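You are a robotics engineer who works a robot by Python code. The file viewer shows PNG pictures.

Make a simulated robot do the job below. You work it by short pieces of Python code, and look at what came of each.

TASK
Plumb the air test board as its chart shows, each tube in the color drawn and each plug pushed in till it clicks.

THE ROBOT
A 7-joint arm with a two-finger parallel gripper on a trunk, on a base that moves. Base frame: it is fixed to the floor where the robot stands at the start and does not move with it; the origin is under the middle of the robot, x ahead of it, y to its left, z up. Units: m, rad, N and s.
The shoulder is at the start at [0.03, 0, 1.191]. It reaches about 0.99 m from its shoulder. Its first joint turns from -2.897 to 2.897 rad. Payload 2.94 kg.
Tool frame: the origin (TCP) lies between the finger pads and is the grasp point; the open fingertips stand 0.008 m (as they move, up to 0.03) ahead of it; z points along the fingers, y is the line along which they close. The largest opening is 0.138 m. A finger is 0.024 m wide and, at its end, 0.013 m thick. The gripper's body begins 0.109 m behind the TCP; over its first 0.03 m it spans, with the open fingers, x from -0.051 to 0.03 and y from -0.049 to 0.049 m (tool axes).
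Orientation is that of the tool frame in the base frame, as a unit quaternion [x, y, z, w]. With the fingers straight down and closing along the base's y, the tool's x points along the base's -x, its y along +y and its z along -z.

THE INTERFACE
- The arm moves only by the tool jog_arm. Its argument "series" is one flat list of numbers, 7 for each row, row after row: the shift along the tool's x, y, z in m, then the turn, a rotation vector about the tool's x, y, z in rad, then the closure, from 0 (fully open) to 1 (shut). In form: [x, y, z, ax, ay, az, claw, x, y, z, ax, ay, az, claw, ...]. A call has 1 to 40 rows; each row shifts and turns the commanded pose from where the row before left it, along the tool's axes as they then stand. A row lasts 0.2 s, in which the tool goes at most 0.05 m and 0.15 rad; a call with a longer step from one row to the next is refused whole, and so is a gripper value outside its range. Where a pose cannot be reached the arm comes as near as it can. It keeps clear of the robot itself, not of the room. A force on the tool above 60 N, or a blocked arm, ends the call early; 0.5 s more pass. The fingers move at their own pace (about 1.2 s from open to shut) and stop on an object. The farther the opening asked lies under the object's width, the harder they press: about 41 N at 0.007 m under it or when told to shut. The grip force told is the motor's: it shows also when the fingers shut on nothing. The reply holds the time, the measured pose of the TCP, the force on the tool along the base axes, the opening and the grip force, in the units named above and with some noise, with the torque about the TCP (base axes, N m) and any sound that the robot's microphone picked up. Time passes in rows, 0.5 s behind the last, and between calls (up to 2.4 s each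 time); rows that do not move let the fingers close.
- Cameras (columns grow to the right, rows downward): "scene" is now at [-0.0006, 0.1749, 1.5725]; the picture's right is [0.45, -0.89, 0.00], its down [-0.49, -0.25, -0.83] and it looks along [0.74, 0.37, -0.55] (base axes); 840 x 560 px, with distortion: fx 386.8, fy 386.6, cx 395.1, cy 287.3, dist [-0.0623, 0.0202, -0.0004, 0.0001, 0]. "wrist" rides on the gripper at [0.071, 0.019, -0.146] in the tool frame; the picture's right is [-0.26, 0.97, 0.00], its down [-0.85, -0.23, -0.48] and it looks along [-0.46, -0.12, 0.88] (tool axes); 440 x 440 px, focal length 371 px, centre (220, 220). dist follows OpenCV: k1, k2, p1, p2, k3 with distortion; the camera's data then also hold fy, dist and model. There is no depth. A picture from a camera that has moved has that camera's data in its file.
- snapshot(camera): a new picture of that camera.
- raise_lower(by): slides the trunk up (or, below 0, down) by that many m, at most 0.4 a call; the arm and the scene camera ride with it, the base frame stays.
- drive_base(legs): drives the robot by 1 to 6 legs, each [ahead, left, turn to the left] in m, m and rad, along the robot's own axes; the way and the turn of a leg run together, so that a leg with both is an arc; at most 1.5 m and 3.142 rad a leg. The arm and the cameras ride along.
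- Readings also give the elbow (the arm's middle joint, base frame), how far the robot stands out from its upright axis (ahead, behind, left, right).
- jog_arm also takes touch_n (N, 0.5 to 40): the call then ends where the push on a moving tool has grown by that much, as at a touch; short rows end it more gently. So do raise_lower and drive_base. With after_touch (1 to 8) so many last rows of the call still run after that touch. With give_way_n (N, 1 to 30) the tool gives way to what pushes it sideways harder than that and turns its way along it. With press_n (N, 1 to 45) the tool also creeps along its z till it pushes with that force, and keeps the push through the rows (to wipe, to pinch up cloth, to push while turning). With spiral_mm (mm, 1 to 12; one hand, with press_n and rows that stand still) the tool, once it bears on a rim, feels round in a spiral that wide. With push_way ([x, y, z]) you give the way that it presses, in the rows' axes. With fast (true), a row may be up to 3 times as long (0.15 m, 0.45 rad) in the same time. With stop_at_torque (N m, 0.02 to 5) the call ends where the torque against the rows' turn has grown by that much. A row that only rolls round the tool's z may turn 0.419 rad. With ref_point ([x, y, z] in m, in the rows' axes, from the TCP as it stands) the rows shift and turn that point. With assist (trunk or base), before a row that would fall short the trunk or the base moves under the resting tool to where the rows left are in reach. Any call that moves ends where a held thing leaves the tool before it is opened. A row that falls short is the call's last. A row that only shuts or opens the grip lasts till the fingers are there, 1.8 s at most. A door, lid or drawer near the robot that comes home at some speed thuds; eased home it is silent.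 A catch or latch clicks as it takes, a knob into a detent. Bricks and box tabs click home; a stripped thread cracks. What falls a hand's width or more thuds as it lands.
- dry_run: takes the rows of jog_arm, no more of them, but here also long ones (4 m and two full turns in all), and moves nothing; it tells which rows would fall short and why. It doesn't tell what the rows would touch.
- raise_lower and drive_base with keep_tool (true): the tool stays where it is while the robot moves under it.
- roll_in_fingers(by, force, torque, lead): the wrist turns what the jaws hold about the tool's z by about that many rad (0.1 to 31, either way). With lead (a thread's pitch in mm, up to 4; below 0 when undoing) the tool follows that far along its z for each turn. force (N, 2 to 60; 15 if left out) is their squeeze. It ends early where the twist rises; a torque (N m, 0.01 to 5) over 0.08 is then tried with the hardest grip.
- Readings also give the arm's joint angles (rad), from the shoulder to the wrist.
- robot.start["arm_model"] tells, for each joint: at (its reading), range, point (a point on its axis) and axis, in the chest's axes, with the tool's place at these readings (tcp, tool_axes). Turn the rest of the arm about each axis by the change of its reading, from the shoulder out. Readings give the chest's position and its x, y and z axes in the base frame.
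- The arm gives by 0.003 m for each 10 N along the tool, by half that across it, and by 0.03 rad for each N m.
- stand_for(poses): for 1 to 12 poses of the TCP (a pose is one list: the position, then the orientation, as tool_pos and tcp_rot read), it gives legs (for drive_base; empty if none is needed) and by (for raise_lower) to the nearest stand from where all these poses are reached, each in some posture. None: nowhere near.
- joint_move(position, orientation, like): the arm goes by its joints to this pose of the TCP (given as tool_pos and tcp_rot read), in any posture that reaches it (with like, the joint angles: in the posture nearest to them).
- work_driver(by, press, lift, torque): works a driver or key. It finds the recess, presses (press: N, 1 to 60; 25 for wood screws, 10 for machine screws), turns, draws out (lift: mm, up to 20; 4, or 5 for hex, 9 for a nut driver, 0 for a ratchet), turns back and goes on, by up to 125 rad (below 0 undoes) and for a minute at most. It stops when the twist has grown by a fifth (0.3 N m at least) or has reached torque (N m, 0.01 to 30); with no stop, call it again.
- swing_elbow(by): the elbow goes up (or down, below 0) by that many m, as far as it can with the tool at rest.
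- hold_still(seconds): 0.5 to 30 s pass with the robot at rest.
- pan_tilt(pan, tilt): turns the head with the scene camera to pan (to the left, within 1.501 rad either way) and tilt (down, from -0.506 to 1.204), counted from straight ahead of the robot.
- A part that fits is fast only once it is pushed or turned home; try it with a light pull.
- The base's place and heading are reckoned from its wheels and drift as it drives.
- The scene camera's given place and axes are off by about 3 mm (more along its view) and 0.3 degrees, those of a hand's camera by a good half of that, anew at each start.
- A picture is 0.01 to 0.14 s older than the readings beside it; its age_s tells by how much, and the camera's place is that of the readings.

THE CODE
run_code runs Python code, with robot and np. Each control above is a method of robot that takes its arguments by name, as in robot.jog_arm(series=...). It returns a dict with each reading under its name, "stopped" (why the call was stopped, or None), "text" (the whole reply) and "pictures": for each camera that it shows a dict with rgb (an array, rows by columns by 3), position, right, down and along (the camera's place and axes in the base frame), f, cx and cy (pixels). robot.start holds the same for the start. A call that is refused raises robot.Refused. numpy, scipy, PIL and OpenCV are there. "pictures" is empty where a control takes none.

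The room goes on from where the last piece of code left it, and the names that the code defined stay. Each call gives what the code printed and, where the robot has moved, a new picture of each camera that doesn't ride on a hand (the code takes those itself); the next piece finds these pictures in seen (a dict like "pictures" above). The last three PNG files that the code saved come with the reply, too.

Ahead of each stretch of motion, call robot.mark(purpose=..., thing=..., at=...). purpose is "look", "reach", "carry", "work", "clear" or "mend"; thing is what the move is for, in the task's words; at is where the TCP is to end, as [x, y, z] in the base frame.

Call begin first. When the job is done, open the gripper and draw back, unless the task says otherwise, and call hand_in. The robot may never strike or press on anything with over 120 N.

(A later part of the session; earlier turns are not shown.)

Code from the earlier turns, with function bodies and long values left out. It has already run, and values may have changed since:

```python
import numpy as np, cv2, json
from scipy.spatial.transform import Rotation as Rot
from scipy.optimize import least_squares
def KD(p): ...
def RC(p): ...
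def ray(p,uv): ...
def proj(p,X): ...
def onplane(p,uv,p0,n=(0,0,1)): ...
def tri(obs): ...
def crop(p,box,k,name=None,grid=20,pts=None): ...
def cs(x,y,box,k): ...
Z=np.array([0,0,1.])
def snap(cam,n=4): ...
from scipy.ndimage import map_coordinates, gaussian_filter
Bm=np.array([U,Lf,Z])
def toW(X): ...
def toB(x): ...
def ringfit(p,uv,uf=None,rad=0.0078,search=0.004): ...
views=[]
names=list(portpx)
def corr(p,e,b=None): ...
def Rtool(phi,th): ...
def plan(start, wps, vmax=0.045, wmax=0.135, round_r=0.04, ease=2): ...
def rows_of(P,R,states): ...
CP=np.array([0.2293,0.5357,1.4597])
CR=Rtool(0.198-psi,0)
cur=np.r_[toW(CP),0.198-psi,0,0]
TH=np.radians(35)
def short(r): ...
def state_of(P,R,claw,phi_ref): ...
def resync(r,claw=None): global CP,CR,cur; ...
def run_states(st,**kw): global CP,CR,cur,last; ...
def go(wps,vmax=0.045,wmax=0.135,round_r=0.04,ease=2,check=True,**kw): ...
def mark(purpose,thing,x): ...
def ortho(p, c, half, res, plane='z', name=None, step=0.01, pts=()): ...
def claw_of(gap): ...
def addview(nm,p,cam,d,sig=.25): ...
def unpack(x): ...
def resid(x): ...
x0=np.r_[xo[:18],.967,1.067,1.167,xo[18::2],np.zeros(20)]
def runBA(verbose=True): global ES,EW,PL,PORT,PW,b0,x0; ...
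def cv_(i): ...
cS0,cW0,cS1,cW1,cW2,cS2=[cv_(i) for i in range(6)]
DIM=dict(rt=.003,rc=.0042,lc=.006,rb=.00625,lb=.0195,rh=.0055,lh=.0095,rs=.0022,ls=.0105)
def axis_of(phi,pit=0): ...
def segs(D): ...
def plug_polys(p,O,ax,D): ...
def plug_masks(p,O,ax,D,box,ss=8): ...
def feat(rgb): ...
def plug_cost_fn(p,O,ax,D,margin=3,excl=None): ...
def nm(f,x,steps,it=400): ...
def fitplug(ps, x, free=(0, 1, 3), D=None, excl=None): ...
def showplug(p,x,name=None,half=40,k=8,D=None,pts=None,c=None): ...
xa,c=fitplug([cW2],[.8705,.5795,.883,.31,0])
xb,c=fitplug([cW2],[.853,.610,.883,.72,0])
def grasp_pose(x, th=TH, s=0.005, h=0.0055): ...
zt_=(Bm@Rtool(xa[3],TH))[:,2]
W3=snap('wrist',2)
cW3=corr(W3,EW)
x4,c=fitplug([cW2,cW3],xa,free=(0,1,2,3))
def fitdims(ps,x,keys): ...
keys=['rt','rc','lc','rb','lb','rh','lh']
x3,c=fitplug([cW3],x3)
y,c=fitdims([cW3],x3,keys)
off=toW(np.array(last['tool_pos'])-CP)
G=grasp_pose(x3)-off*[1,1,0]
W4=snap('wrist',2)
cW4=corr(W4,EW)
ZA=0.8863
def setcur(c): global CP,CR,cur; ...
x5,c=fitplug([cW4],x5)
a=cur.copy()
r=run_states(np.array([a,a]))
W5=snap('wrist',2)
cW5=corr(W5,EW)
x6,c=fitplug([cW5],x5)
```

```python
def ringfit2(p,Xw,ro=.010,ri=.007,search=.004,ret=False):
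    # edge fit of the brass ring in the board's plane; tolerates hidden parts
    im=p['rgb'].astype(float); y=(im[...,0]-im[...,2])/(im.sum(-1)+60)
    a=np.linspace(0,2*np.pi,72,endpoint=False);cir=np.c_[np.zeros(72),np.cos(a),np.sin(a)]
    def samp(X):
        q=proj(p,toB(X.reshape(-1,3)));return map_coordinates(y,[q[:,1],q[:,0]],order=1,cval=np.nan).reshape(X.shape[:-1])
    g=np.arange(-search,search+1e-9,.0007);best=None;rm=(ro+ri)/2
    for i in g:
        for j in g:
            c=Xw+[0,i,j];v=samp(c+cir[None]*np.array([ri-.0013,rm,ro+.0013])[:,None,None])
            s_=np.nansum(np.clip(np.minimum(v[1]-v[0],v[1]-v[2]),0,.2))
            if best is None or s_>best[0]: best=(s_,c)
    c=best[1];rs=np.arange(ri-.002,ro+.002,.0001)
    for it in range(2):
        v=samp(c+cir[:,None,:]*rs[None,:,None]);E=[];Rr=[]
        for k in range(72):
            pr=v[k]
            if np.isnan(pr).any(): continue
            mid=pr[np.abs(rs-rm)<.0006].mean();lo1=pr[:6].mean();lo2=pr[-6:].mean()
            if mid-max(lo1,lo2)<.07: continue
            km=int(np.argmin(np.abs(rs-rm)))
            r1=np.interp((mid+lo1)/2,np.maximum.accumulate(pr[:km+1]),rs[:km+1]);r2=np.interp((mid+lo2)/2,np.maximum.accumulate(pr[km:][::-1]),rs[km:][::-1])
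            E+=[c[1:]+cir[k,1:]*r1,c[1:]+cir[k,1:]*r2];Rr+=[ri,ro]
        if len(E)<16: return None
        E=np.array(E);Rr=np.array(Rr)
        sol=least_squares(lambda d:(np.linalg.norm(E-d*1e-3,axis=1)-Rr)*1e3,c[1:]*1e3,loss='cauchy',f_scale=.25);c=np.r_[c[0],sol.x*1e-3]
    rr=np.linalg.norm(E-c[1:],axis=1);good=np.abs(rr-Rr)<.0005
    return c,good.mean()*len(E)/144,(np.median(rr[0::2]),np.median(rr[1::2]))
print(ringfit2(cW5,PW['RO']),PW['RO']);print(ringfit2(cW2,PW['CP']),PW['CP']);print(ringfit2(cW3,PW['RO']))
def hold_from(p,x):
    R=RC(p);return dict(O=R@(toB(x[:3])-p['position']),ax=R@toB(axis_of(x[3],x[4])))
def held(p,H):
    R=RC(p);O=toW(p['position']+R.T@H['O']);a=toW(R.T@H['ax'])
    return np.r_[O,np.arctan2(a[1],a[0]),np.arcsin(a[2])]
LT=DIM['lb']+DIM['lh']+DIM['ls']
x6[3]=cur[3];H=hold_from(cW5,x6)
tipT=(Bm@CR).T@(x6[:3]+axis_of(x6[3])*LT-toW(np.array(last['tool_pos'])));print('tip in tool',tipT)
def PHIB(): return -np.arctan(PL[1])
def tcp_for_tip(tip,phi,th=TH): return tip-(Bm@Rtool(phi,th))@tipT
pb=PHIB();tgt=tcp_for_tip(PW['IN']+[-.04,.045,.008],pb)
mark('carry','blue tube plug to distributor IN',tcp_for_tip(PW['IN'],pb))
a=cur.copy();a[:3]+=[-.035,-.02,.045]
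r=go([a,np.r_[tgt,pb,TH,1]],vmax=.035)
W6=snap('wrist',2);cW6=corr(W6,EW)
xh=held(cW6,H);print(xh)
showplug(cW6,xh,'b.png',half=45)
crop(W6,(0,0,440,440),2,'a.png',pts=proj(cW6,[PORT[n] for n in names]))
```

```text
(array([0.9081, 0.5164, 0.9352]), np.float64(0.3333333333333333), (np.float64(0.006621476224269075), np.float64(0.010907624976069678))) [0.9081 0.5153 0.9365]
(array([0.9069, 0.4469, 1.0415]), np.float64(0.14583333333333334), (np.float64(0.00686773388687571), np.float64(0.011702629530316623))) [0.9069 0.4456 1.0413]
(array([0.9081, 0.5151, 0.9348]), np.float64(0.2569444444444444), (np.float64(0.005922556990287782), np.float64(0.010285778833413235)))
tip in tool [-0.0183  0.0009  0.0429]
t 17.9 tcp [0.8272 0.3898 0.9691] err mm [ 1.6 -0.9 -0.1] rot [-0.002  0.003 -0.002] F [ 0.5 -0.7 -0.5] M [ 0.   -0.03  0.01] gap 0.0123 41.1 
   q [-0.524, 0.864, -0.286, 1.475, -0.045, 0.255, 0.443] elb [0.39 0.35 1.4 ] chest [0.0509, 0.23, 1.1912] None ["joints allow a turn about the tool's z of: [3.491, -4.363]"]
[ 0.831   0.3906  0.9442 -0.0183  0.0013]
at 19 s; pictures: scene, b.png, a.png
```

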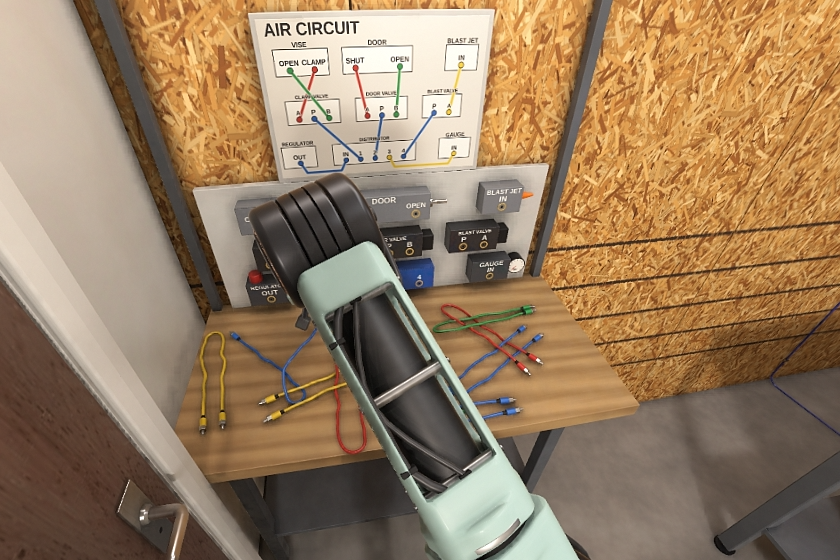

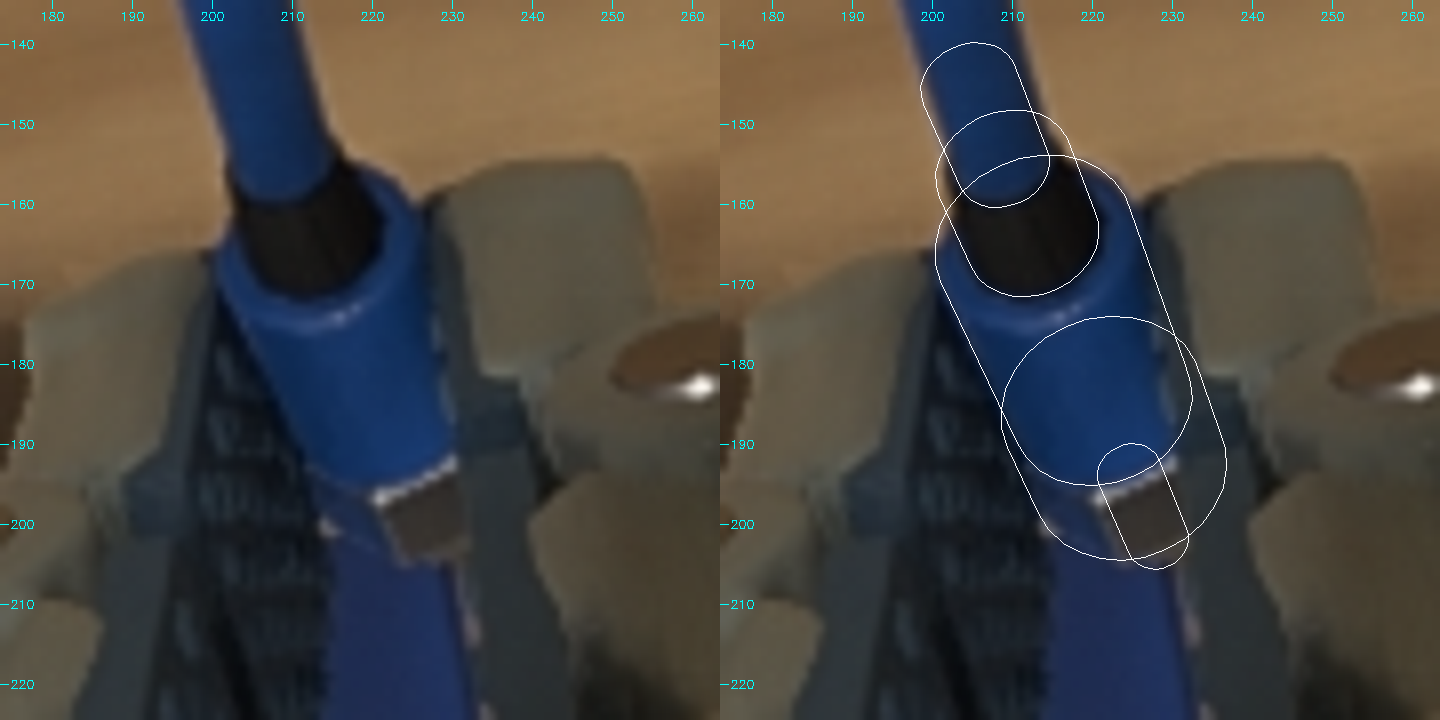

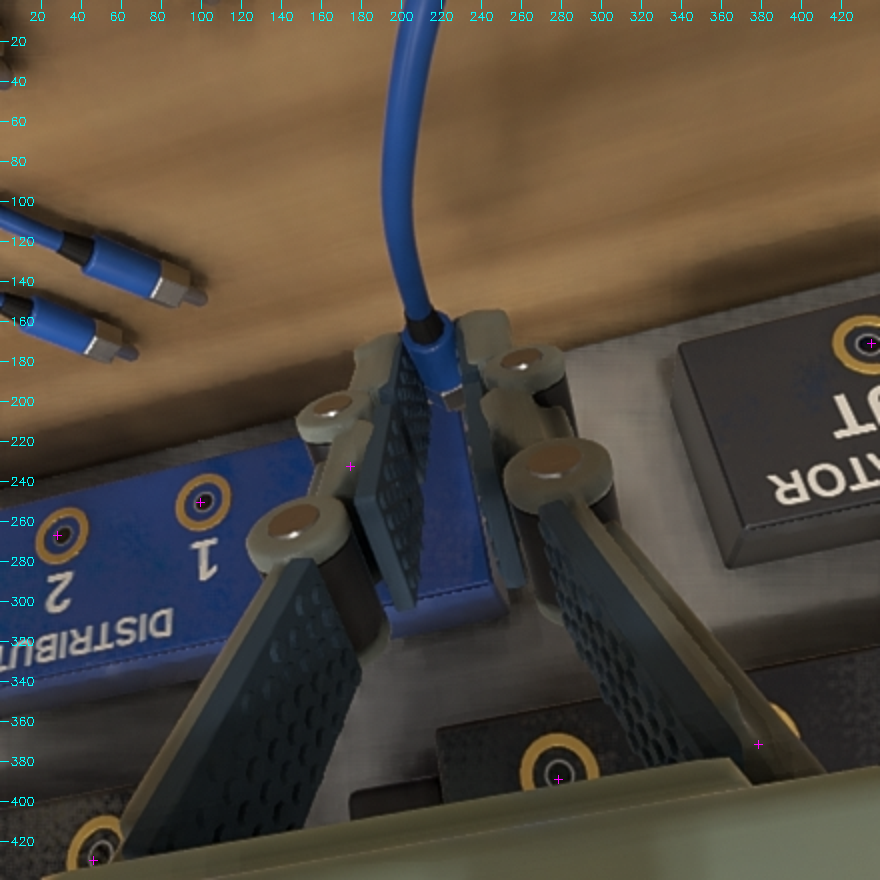

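```python
def ringfit2(p,Xw,rm=.0085,search=.004):
    im=p['rgb'].astype(float); y=(im[...,0]-im[...,2])/(im.sum(-1)+200)*2
    N=72;a=np.linspace(0,2*np.pi,N,endpoint=False);cir=np.c_[np.zeros(N),np.cos(a),np.sin(a)]
    def samp(X):
        q=proj(p,toB(X.reshape(-1,3)));return map_coordinates(y,[q[:,1],q[:,0]],order=1,cval=np.nan).reshape(X.shape[:-1])
    g=np.arange(-search,search+1e-9,.0008);best=None
    for i in g:
        for j in g:
            c=Xw+[0,i,j];v=samp(c+cir[None]*np.array([rm-.003,rm,rm+.003])[:,None,None])
            s_=np.nansum(np.clip(np.minimum(v[1]-v[0],v[1]-v[2]),0,.3))
            if best is None or s_>best[0]: best=(s_,c)
    c=best[1];rs=np.arange(rm-.0038,rm+.0038,.0001);km=len(rs)//2
    for it in range(3):
        v=samp(c+cir[:,None,:]*rs[None,:,None]);E=[];Wd=[];Cn=[]
        for k in range(N):
            pr=v[k]
            if np.isnan(pr).any(): continue
            mid=pr[km-5:km+6].mean();lo1=pr[:6].mean();lo2=pr[-6:].mean()
            if mid-max(lo1,lo2)<.08 or abs(lo1-lo2)>.45*(mid-min(lo1,lo2)): continue
            r1=np.interp((mid+lo1)/2,np.maximum.accumulate(pr[:km+1]),rs[:km+1]);r2=np.interp((mid+lo2)/2,np.maximum.accumulate(pr[km:][::-1]),rs[km:][::-1])
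            E.append(c[1:]+cir[k,1:]*(r1+r2)/2);Wd.append(r2-r1);Cn.append(mid)
        if len(E)<12: return None
        E=np.array(E);Wd=np.array(Wd);ok=np.abs(Wd-np.median(Wd))<.0005;E=E[ok]
        if len(E)<10: return None
        sol=least_squares(lambda d:np.r_[np.linalg.norm(E*1e3-d[:2],axis=1)-d[2],(d[2]-rm*1e3)*3],np.r_[c[1:],rm]*1e3,loss='cauchy',f_scale=.25);c=np.r_[c[0],sol.x[:2]*1e-3]
    good=np.abs(sol.fun[:-1])<.3
    return c,good.sum()/N,sol.x[2],np.median(Wd)*1e3
def rings(p,minq=.35,verbose=True,search=.004):
    out={}
    for n in names:
        d=PORT[n]-p['position']
        if d@p['along']<.05: continue
        q=proj(p,PORT[n])[0];Hh,Ww=p['rgb'].shape[:2]
        if not(-5<q[0]<Ww+5 and -5<q[1]<Hh+5): continue
        f=ringfit2(p,PW[n],search=search)
        if f and f[1]>=minq:
            out[n]=f
            if verbose: print('   ring',n,'d(l,z) mm',((f[0]-PW[n])[1:]*1e3).round(1),'q %.2f r %.2f w %.2f'%f[1:])
    return out
def addauto(nm_,raw,minq=.4,skip=()):
    p=corr(raw,EW);o=rings(p,minq);o={n:f for n,f in o.items() if n not in skip}
    if o: views.append(dict(nm=nm_,p={k:v for k,v in raw.items() if k!='rgb'},cam='w',bp=1,ob={n:proj(p,toB(f[0]))[0] for n,f in o.items()},sig=.4))
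    return o
for n_,p_ in (('W3',W3),('W5',W5),('W6',W6)): print(n_);addauto(n_,p_)
runBA()
cW6=cv_(len(views)-1);cW6['rgb']=W6['rgb']
for g in ([.828,.299,ZA,.55,0],[.843,.267,ZA,.47,0]):
    xx,c=fitplug([cW6],g);print(xx,c)
    if g[1]>.28:
        xB2a=xx;y,c=fitdims([cW6],xx,['lc','rb','lb','rh','lh','rs','ls']);print(y*1e3,c)
    else: xB2b=xx
showplug(cW6,xB2a,'a.png',half=45)
```

```text
W3
   ring RO d(l,z) mm [ 0.7 -1. ] q 0.60 r 8.83 w 4.02
W5
   ring RO d(l,z) mm [ 0.9 -1. ] q 1.00 r 8.81 w 3.98
W6
   ring CB d(l,z) mm [ 0.6 -0.9] q 0.57 r 8.73 w 4.17
   ring RO d(l,z) mm [-0.5 -0.1] q 0.57 r 8.69 w 4.30
   ring D1 d(l,z) mm [1.3 0.2] q 1.00 r 8.78 w 3.78
   ring D2 d(l,z) mm [2.  0.3] q 1.00 r 8.76 w 3.91
rms 0.29 ew [-0.0004  0.0016  0.0025 -0.0002  0.0037 -0.0001] 
plane [ 0.9051  0.0173 -0.0003] [0.0017 0.0027 0.0025] rows [0.9354 1.0404 1.1449] [0.002  0.0019 0.0018]
es [-0.0002  0.0004 -0.0062 -0.0054 -0.0035  0.0033] b0 [-0.0033 -0.0042 -0.0049] {'VO': [0.91, 0.5052, 1.145], 'VC': [0.9086, 0.4251, 1.1449], 'DS': [0.9063, 0.2903, 1.1449], 'DO': [0.9037, 0.1406, 1.1449], 'JI': [0.9, -0.0741, 1.145], 'CA': [0.9099, 0.4973, 1.0405], 'CP': [0.909, 0.4452, 1.0405], 'CB': [0.9081, 0.3932, 1.0403], 'DA': [0.9057, 0.2574, 1.0404], 'DP': [0.9048, 0.2055, 1.0404], 'DB': [0.9039, 0.1535, 1.0404], 'BP': [0.9015, 0.0139, 1.0404], 'BA': [0.9006, -0.042, 1.0404], 'RO': [0.9102, 0.5153, 0.9352], 'IN': [0.9073, 0.3453, 0.9354], 'D1': [0.9063, 0.2905, 0.9354], 'D2': [0.9054, 0.2356, 0.9355], 'D3': [0.9044, 0.1806, 0.9355], 'D4': [0.9035, 0.1257, 0.9354], 'GI': [0.9, -0.0738, 0.9354]} 0.0021784539720198733
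[0.8311 0.2956 0.8863 0.5192 0.    ] 0.5488115078576387
[831.1823 295.6418 510.9465   7.5766   5.9823  19.2201   5.0086   7.6636   2.3847  10.5624] 0.5483361123620024
[0.8463 0.263  0.8863 0.4175 0.    ] 0.5482967742605618
at 19 s; pictures: a.png
```

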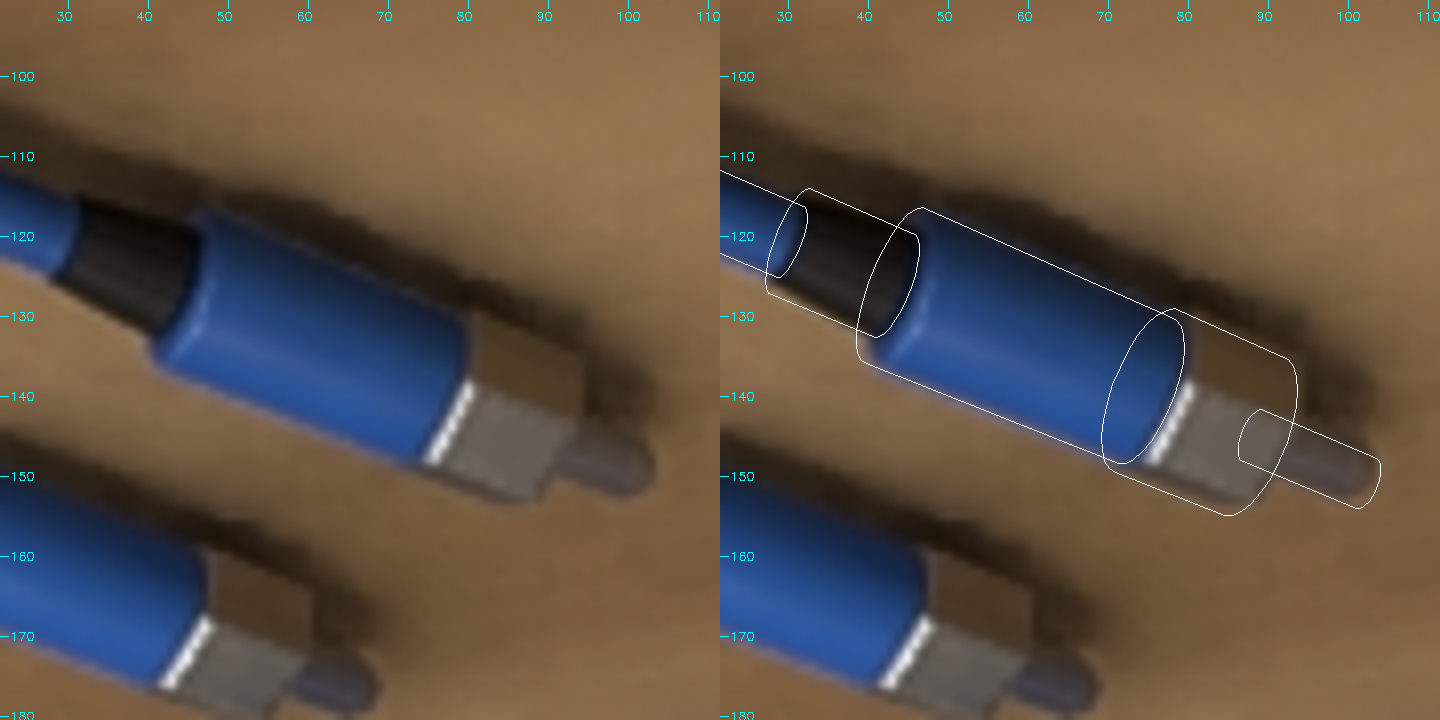

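```python
ringfit2.__defaults__=(.00875,.004)
def tip_of(p,H): 
    x=held(p,H);return x[:3]+axis_of(x[3],x[4])*LT,x
tip,xh=tip_of(cW6,H);pb=PHIB();nb=axis_of(pb)
print(tip,xh,pb)
a=cur.copy();a[:3]+=PW['IN']-nb*.006-tip
b=a.copy();b[:3]-=nb*.015
mark('carry','blue tube plug to distributor IN',a)
r=go([b,a],vmax=.02,round_r=.015)
W7=snap('wrist',2)
o=addauto('W7',W7);runBA(False);cW7=cv_(len(views)-1);cW7['rgb']=W7['rgb']
tip,xh=tip_of(cW7,H);print('port-tip mm',(PW['IN']-tip)*1e3,xh)
_a=np.linspace(0,2*np.pi,16,endpoint=False)
def ringpts(p,n,r=.00875): return proj(p,toB(PW[n]+r*np.c_[0*_a,np.cos(_a),np.sin(_a)]))
showplug(cW7,xh,'b.png',half=45,pts=np.vstack([ringpts(cW7,'IN'),proj(cW7,PORT['IN'])]))
crop(W7,(0,0,440,440),2,'a.png',pts=proj(cW7,[PORT[n] for n in names]))
```

```text
[0.8687 0.3892 0.9442] [ 0.8305  0.3899  0.9442 -0.0183  0.0017] -0.017259021157148727
t 21.1 tcp [0.8587 0.3468 0.96  ] err mm [ 0.6 -0.  -0.4] rot [-0.002  0.003 -0.002] F [-0.5 -0.2 -0.5] M [0.   0.01 0.  ] gap 0.0123 40.5 
   q [-0.372, 0.913, -0.199, 1.384, -0.052, 0.269, 0.347] elb [0.42 0.32 1.38] chest [0.0512, 0.23, 1.1912] None ["joints allow a turn about the tool's z of: [3.491, -4.189]"]
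   ring D1 d(l,z) mm [0.3 0.6] q 0.68 r 8.81 w 3.76
   ring D2 d(l,z) mm [0.5 0.7] q 1.00 r 8.86 w 3.85
rms 0.29 ew [-0.0005  0.0016  0.0025 -0.0004  0.0038 -0.0002] 
plane [ 0.9053  0.0169 -0.0003] [0.0017 0.0026 0.0025] rows [0.9356 1.0406 1.1451] [0.002  0.0019 0.0018]
port-tip mm [ 7.2331 -0.0798  0.1107] [ 0.862   0.3459  0.9354 -0.0171  0.0022]
at 22 s; pictures: scene, b.png, a.png
```

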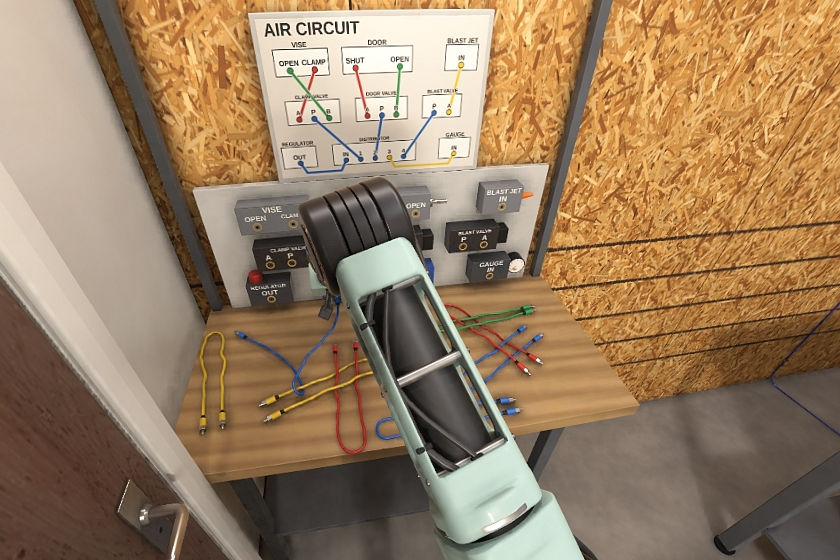

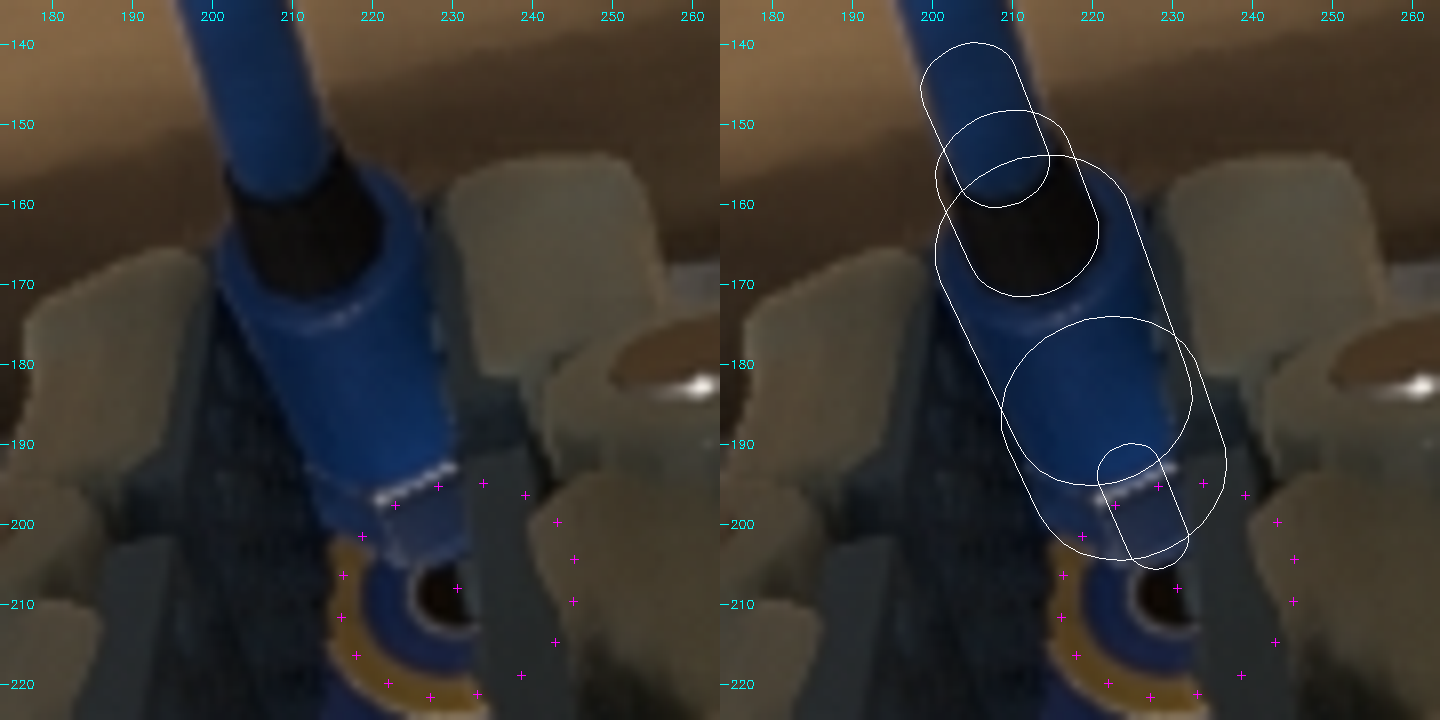

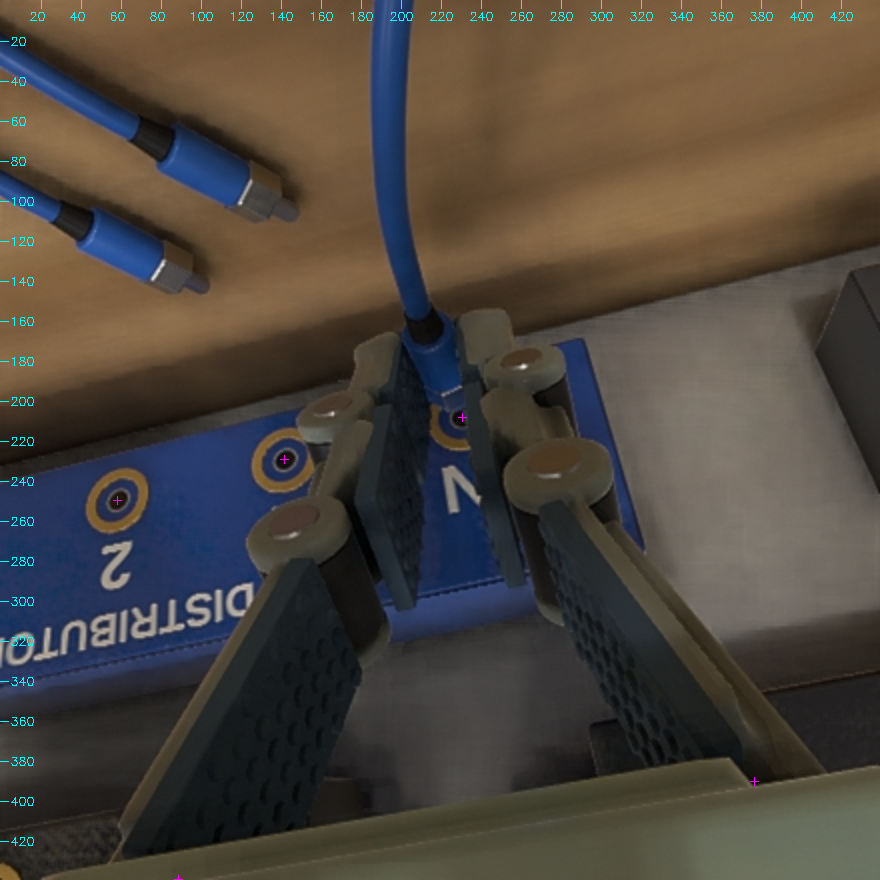

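```python
def push(dist,touch,step=.0015,dirv=None):
    global cur
    c0=cur.copy();dirv=axis_of(PHIB()) if dirv is None else dirv
    e0=toW(np.array(last['tool_pos']))
    a=cur.copy();a[:3]+=dirv*dist
    r=go([a],vmax=step,ease=0,check=False,touch_n=touch)
    went=(toW(np.array(r['tool_pos']))-e0)@dirv
    if r['stopped']:
        c=c0.copy();c[:3]+=dirv*went;setcur(c)
    print('   went mm',round(went*1e3,1))
    return r
def short(r):
    Rm=Rot.from_quat(r['tcp_rot']).as_matrix()
    e=Rot.from_matrix(Rm@CR.T).as_rotvec()
    keys={'time','tool_pos','tcp_rot','ft_force','moment','finger_gap','finger_force','joint angles','elbow','trunk travel left (down, up)','robot x, y, heading','stands out','chest position','chest axes','head pan, tilt',"joints allow a turn about the tool's z of"}
    extra=[l[:110] for l in r['text'].split('\n') if l.split(':')[0] not in keys]
    print('t',r['time'],'tcp',toW(r['tool_pos']),'err mm',(toW(r['tool_pos']-CP)*1e3).round(1),'rot',toW(e).round(3),'F',toW(r['ft_force']).round(1),'M',toW(r['moment']).round(2),'gap',r['finger_gap'],r['finger_force'],'\n   q',r['joint angles'],'elb',toW(r['elbow']).round(2),'chest z',r['chest position'][2],extra)
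mark('work','push blue plug into distributor IN',cur[:3]+nb*.017)
r=push(.021,14)
W8=snap('wrist',2);cW8=corr(W8,EW)
tip,xh=tip_of(cW8,H);print('port-tip mm',(PW['IN']-tip)*1e3,xh)
showplug(cW8,xh,'b.png',half=45,pts=np.vstack([ringpts(cW8,'IN'),proj(cW8,PORT['IN'])]))
```

```text
t 25.8 tcp [0.8733 0.3457 0.9588] err mm [-5.8 -0.8 -1.6] rot [-0.     0.013 -0.002] F [-10.5   0.4   1.8] M [0.   0.19 0.  ] gap 0.0123 41.3 
   q [-0.346, 0.956, -0.18, 1.288, -0.049, 0.328, 0.332] elb [0.43 0.31 1.37] chest z 1.1922 []
   went mm 14.6
port-tip mm [-7.7359  1.5563  0.4493] [ 0.877   0.3443  0.9355 -0.018  -0.008 ]
at 26 s; pictures: scene, b.png
```

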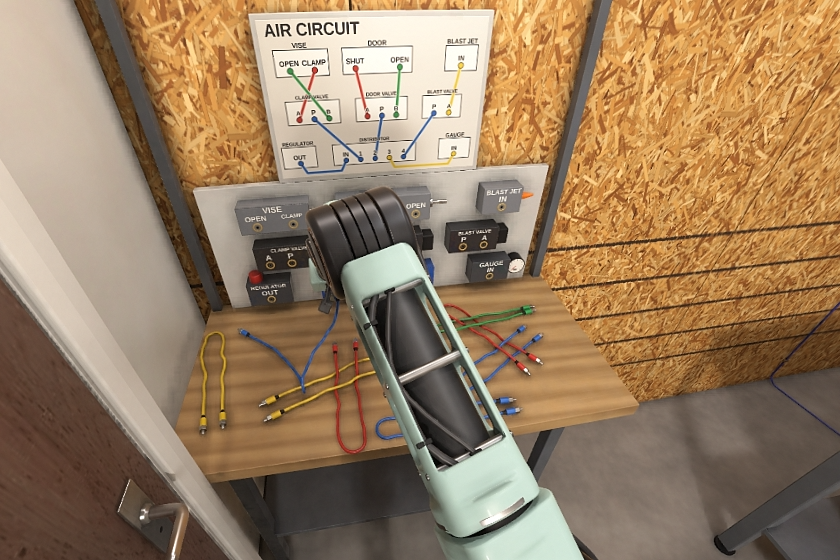

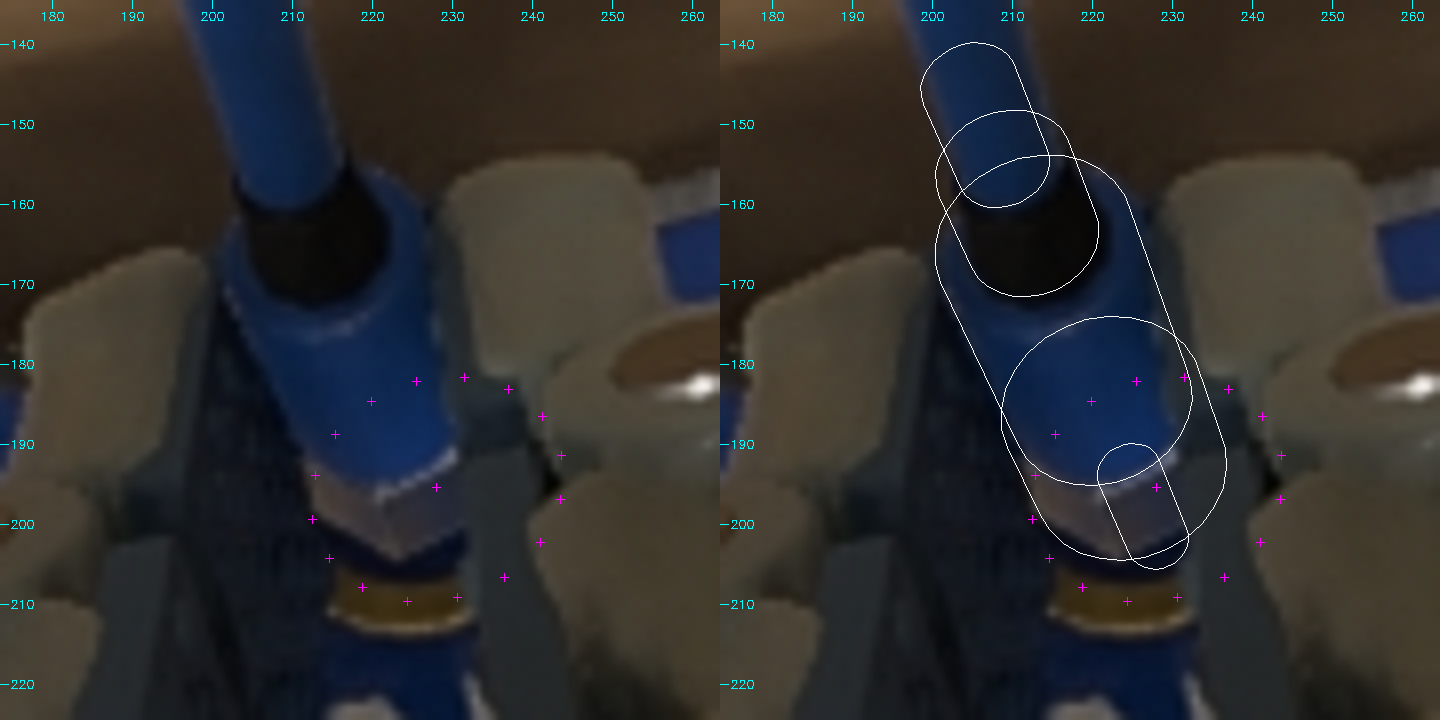

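```python
d=nb+Z*0.1;d/=np.linalg.norm(d)
r=push(.007,17,step=.001,dirv=d)
print(r['text'])
W8=snap('wrist',2);cW8=corr(W8,EW)
tip,xh=tip_of(cW8,H);print('port-tip mm',(PW['IN']-tip)*1e3,xh)
showplug(cW8,xh,'b.png',half=45,pts=np.vstack([ringpts(cW8,'IN'),proj(cW8,PORT['IN'])]))
```

```text
t 27.6 tcp [0.8789 0.3453 0.9595] err mm [-7.2 -1.1 -1.6] rot [-0.002  0.018 -0.003] F [-12.   -0.2   0.5] M [0.03 0.27 0.01] gap 0.0123 40.6 
   q [-0.337, 0.97, -0.173, 1.257, -0.049, 0.349, 0.326] elb [0.43 0.31 1.37] chest z 1.1922 ['heard: snap']
   went mm 5.7
time: 27.6
tool_pos: [0.7866, 0.5225, 0.9595]
tcp_rot: [-0.092, 0.952, 0.027, 0.291]
ft_force: [-11.7, -2.7, 0.5]
moment: [-0.03, 0.27, 0.01]
finger_gap: 0.0123
finger_force: 40.6
joint angles: [-0.337, 0.97, -0.173, 1.257, -0.049, 0.349, 0.326]
elbow: [0.3573, 0.3914, 1.3705]
joints allow a turn about the tool's z of: [3.491, -4.014]
trunk travel left (down, up): [-0.412, 0.042]
robot x, y, heading: [0.0504, 0.2283, 0.198]
stands out: [0.804, 0.283, 0.283, 0.283]
chest position: [0.05, 0.2292, 1.1922]
chest axes: [[0.9805, 0.1965, 0.0014], [-0.1965, 0.9805, 0.0], [-0.0014, -0.0003, 1.0]]
head pan, tilt: [-0.169, 0.66]
heard: snap
port-tip mm [-11.9762   1.3812   1.1323] [ 0.8812  0.3446  0.935  -0.0191 -0.0141]
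at 28 s; pictures: scene, b.png
```

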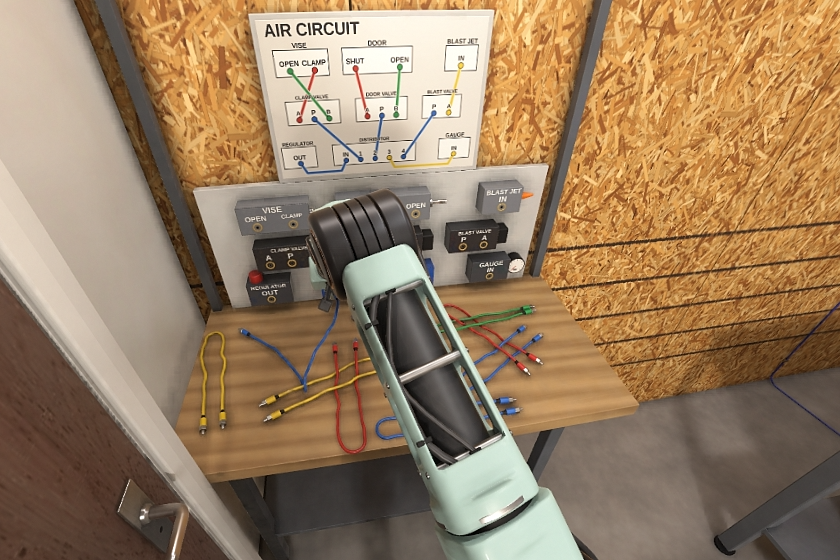

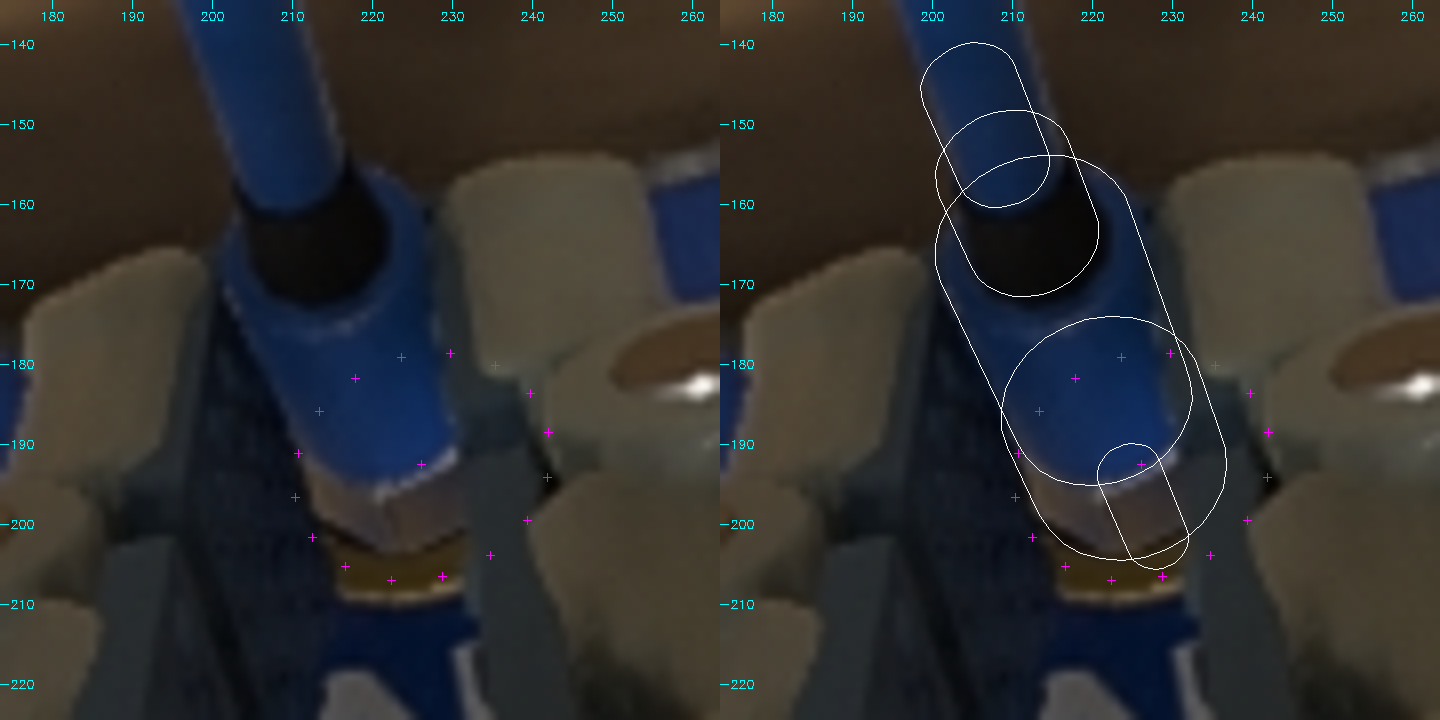

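```python
seat=toW(np.array(last['tool_pos']))
a=cur.copy();a[:3]-=nb*.0115;a[2]-=.0003
mark('work','light pull on blue plug in IN',a)
st=plan(cur,[a],vmax=.004,ease=0)
r=run_states(np.vstack([st,a,a]));print('moved back mm',(seat-toW(np.array(r['tool_pos'])))*1e3)
W8=snap('wrist',2);cW8=corr(W8,EW)
tip,xh=tip_of(cW8,H);print('port-tip mm',(PW['IN']-tip)*1e3,xh)
showplug(cW8,xh,'b.png',half=45,pts=np.vstack([ringpts(cW8,'IN'),proj(cW8,PORT['IN'])]))
def scene(name='a.png',c=(0.70,0.24),half=(0.48,0.25),res=.0006):
    global Sx
    Sx=corr(snap('scene',3),ES+x0[61+6*5:67+6*5]);ortho(Sx,[c[0],c[1],ZA],half,res,name=name,step=.05 if res>.0003 else .01)
scene()
```

```text
t 28.7 tcp [0.8779 0.3447 0.9579] err mm [ 3.3 -1.9 -2.9] rot [ 0.001 -0.006  0.001] F [10.   1.7 -3.1] M [ 0.03 -0.14  0.03] gap 0.0123 40.5 
   q [-0.351, 0.953, -0.187, 1.304, -0.051, 0.297, 0.335] elb [0.43 0.31 1.37] chest z 1.1921 ['mean force: [8.86, 2.55, -4.29]']
moved back mm [1.0482 0.5927 1.6   ]
port-tip mm [-12.0524   0.4331   0.6134] [ 0.8813  0.3454  0.9346 -0.0155  0.0093]
at 29 s; pictures: scene, b.png, a.png
```

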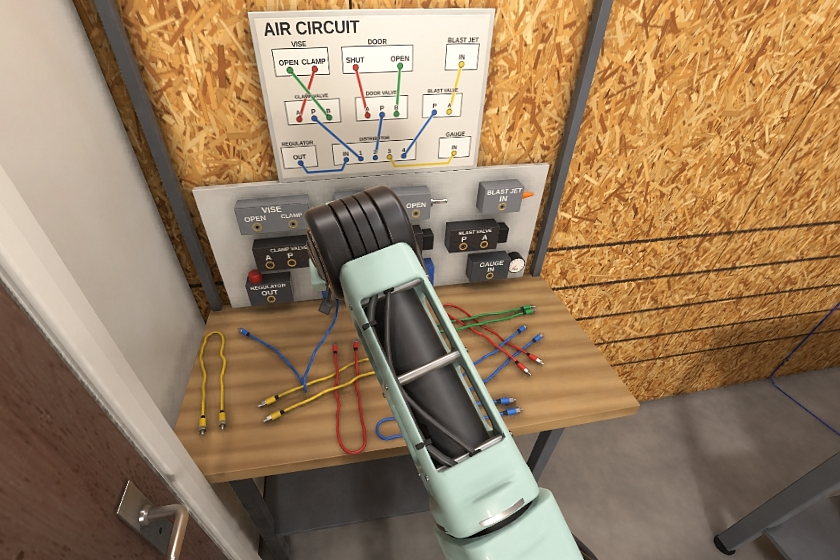

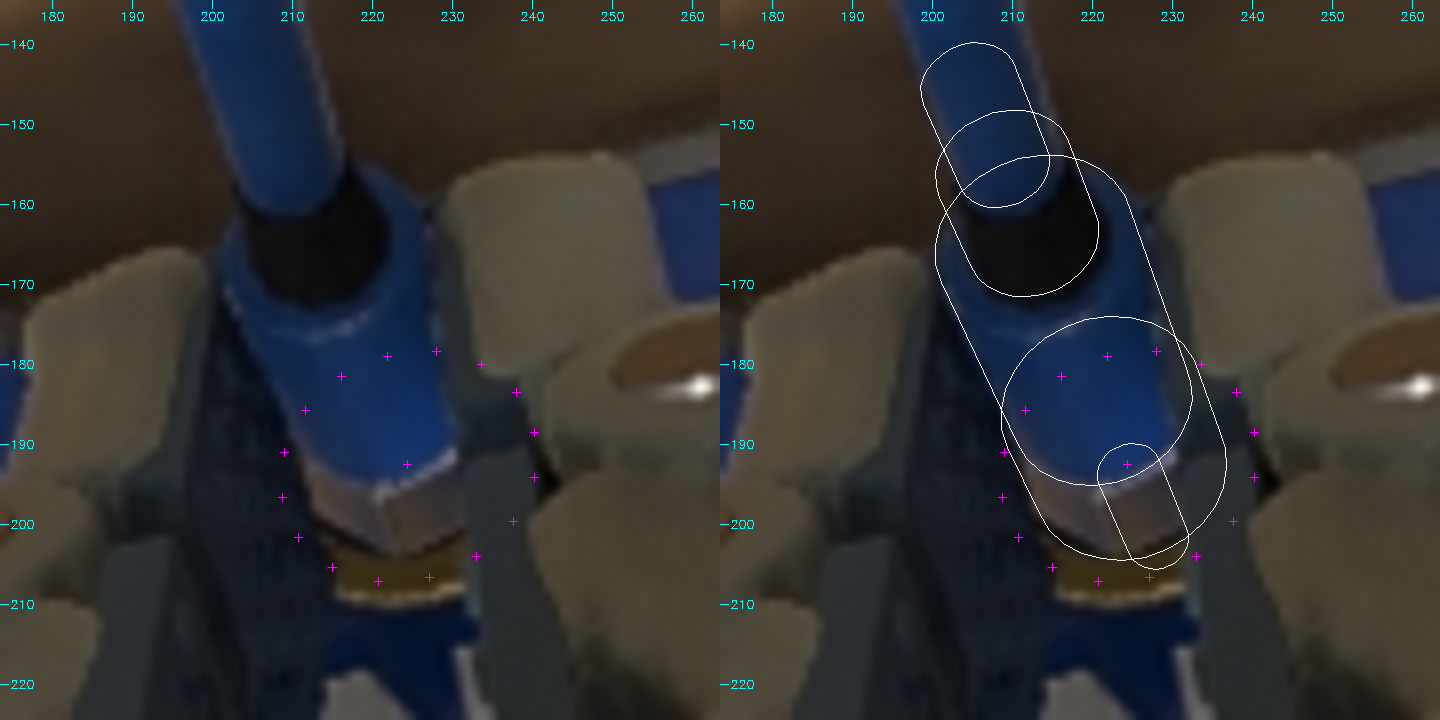

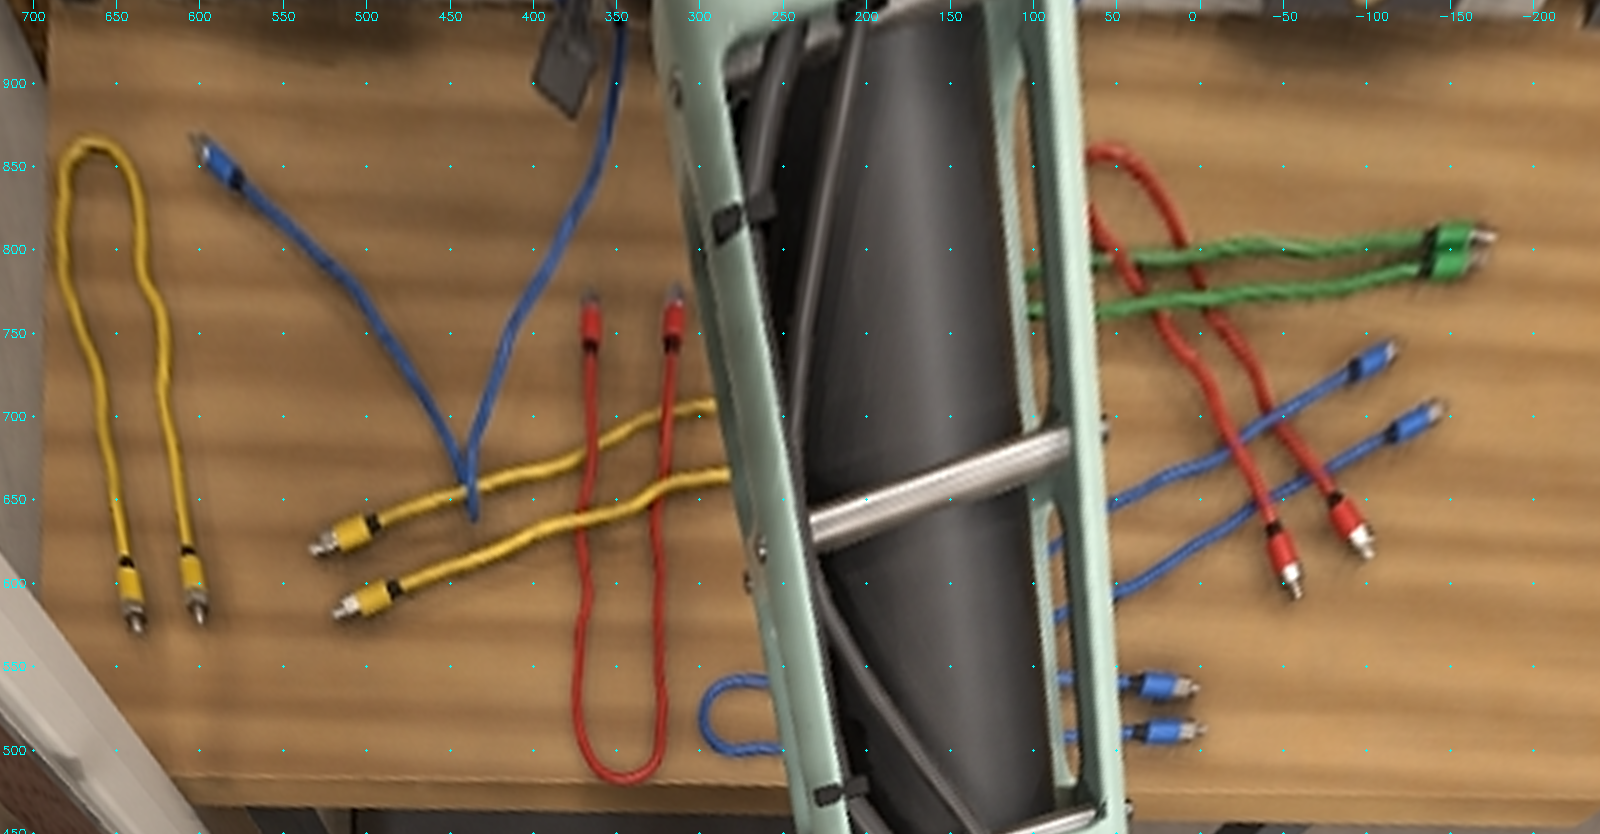

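```python
def zax(phi,th=TH): return (Bm@Rtool(phi,th))[:,2]
OPEN=claw_of(.027)
def release(thing,unload=.003,gap=.027):
    a=cur.copy();a[:3]+=axis_of(PHIB())*unload;a[5]=claw_of(gap)
    mark('clear',thing,a[:3]-zax(a[3],a[4])*.06)
    b=a.copy()
    return run_states(np.array([a,b]))
def gpose(x,th=TH,s=.0045): return grasp_pose(np.r_[x[0],x[1],ZA,x[3],0],th,s=s,h=.0071)
def hover(x,thing,via=(),th=TH,back=.035,gap=.027,lift=.06,vmax=.045):
    G=gpose(x,th);c=claw_of(gap)
    wps=[]
    if lift: a=cur.copy();a[:3]-=zax(a[3],a[4])*lift;wps.append(a)
    wps+=[np.r_[v,c] if len(v)==5 else np.array(v) for v in via]
    wps+=[np.r_[G-zax(x[3],th)*(back+.01)+Z*.04,x[3],th,c],np.r_[G-zax(x[3],th)*back,x[3],th,c]]
    mark('reach',thing,G)
    go(wps,vmax=vmax)
    return look_plug(x)
def wsnap(add=True):
    global Wr,Wc
    Wr=snap('wrist',2);Wc=corr(Wr,EW);return Wc
def look_plug(x,fit=True):
    global XP
    p=wsnap();x=np.array(x,float)
    if fit:
        best=None
        for du,dl in [(0,0),(.004,0),(-.004,0),(0,.004),(0,-.004)]:
            xx,c=fitplug([p],x+[du,dl,0,0,0])
            if best is None or c<best[1]: best=(xx,c)
            if du==0 and dl==0 and c<.4: break
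        XP,c=best;print('plug',XP,'cost %.2f'%c,'moved mm',((XP-x)[:2]*1e3).round(1))
    else: XP=x
    showplug(p,XP,'b.png',half=45);crop(p,(0,0,440,440),2,'a.png')
    return XP
release('blue tube plug in IN')
XP=hover(np.array([.844,.581,ZA,.73,0]),'blue tube, second plug')
```

```text
t 29.5 tcp [0.8772 0.3441 0.9609] err mm [-0.3 -2.4  0.1] rot [ 0.002  0.    -0.001] F [ 0.9 -0.9  0.3] M [-0.01 -0.02 -0.03] gap 0.0272 0.0 
   q [-0.344, 0.955, -0.18, 1.295, -0.049, 0.311, 0.33] elb [0.43 0.31 1.37] chest z 1.1902 []
t 32.0 tcp [0.8256 0.563  0.9407] err mm [-1.3 -2.7  1.4] rot [-0.002 -0.002 -0.002] F [-0.7  0.1  0.3] M [-0.01 -0.05  0.  ] gap 0.0272 0.0 
   q [-0.232, 1.072, 0.346, 1.162, -0.182, 0.361, -0.278] elb [0.45 0.29 1.33] chest z 1.1902 []
plug [0.8424 0.5805 0.8863 0.822  0.    ] cost 0.24 moved mm [-1.6 -0.5]
at 32 s; pictures: scene, b.png, a.png
```

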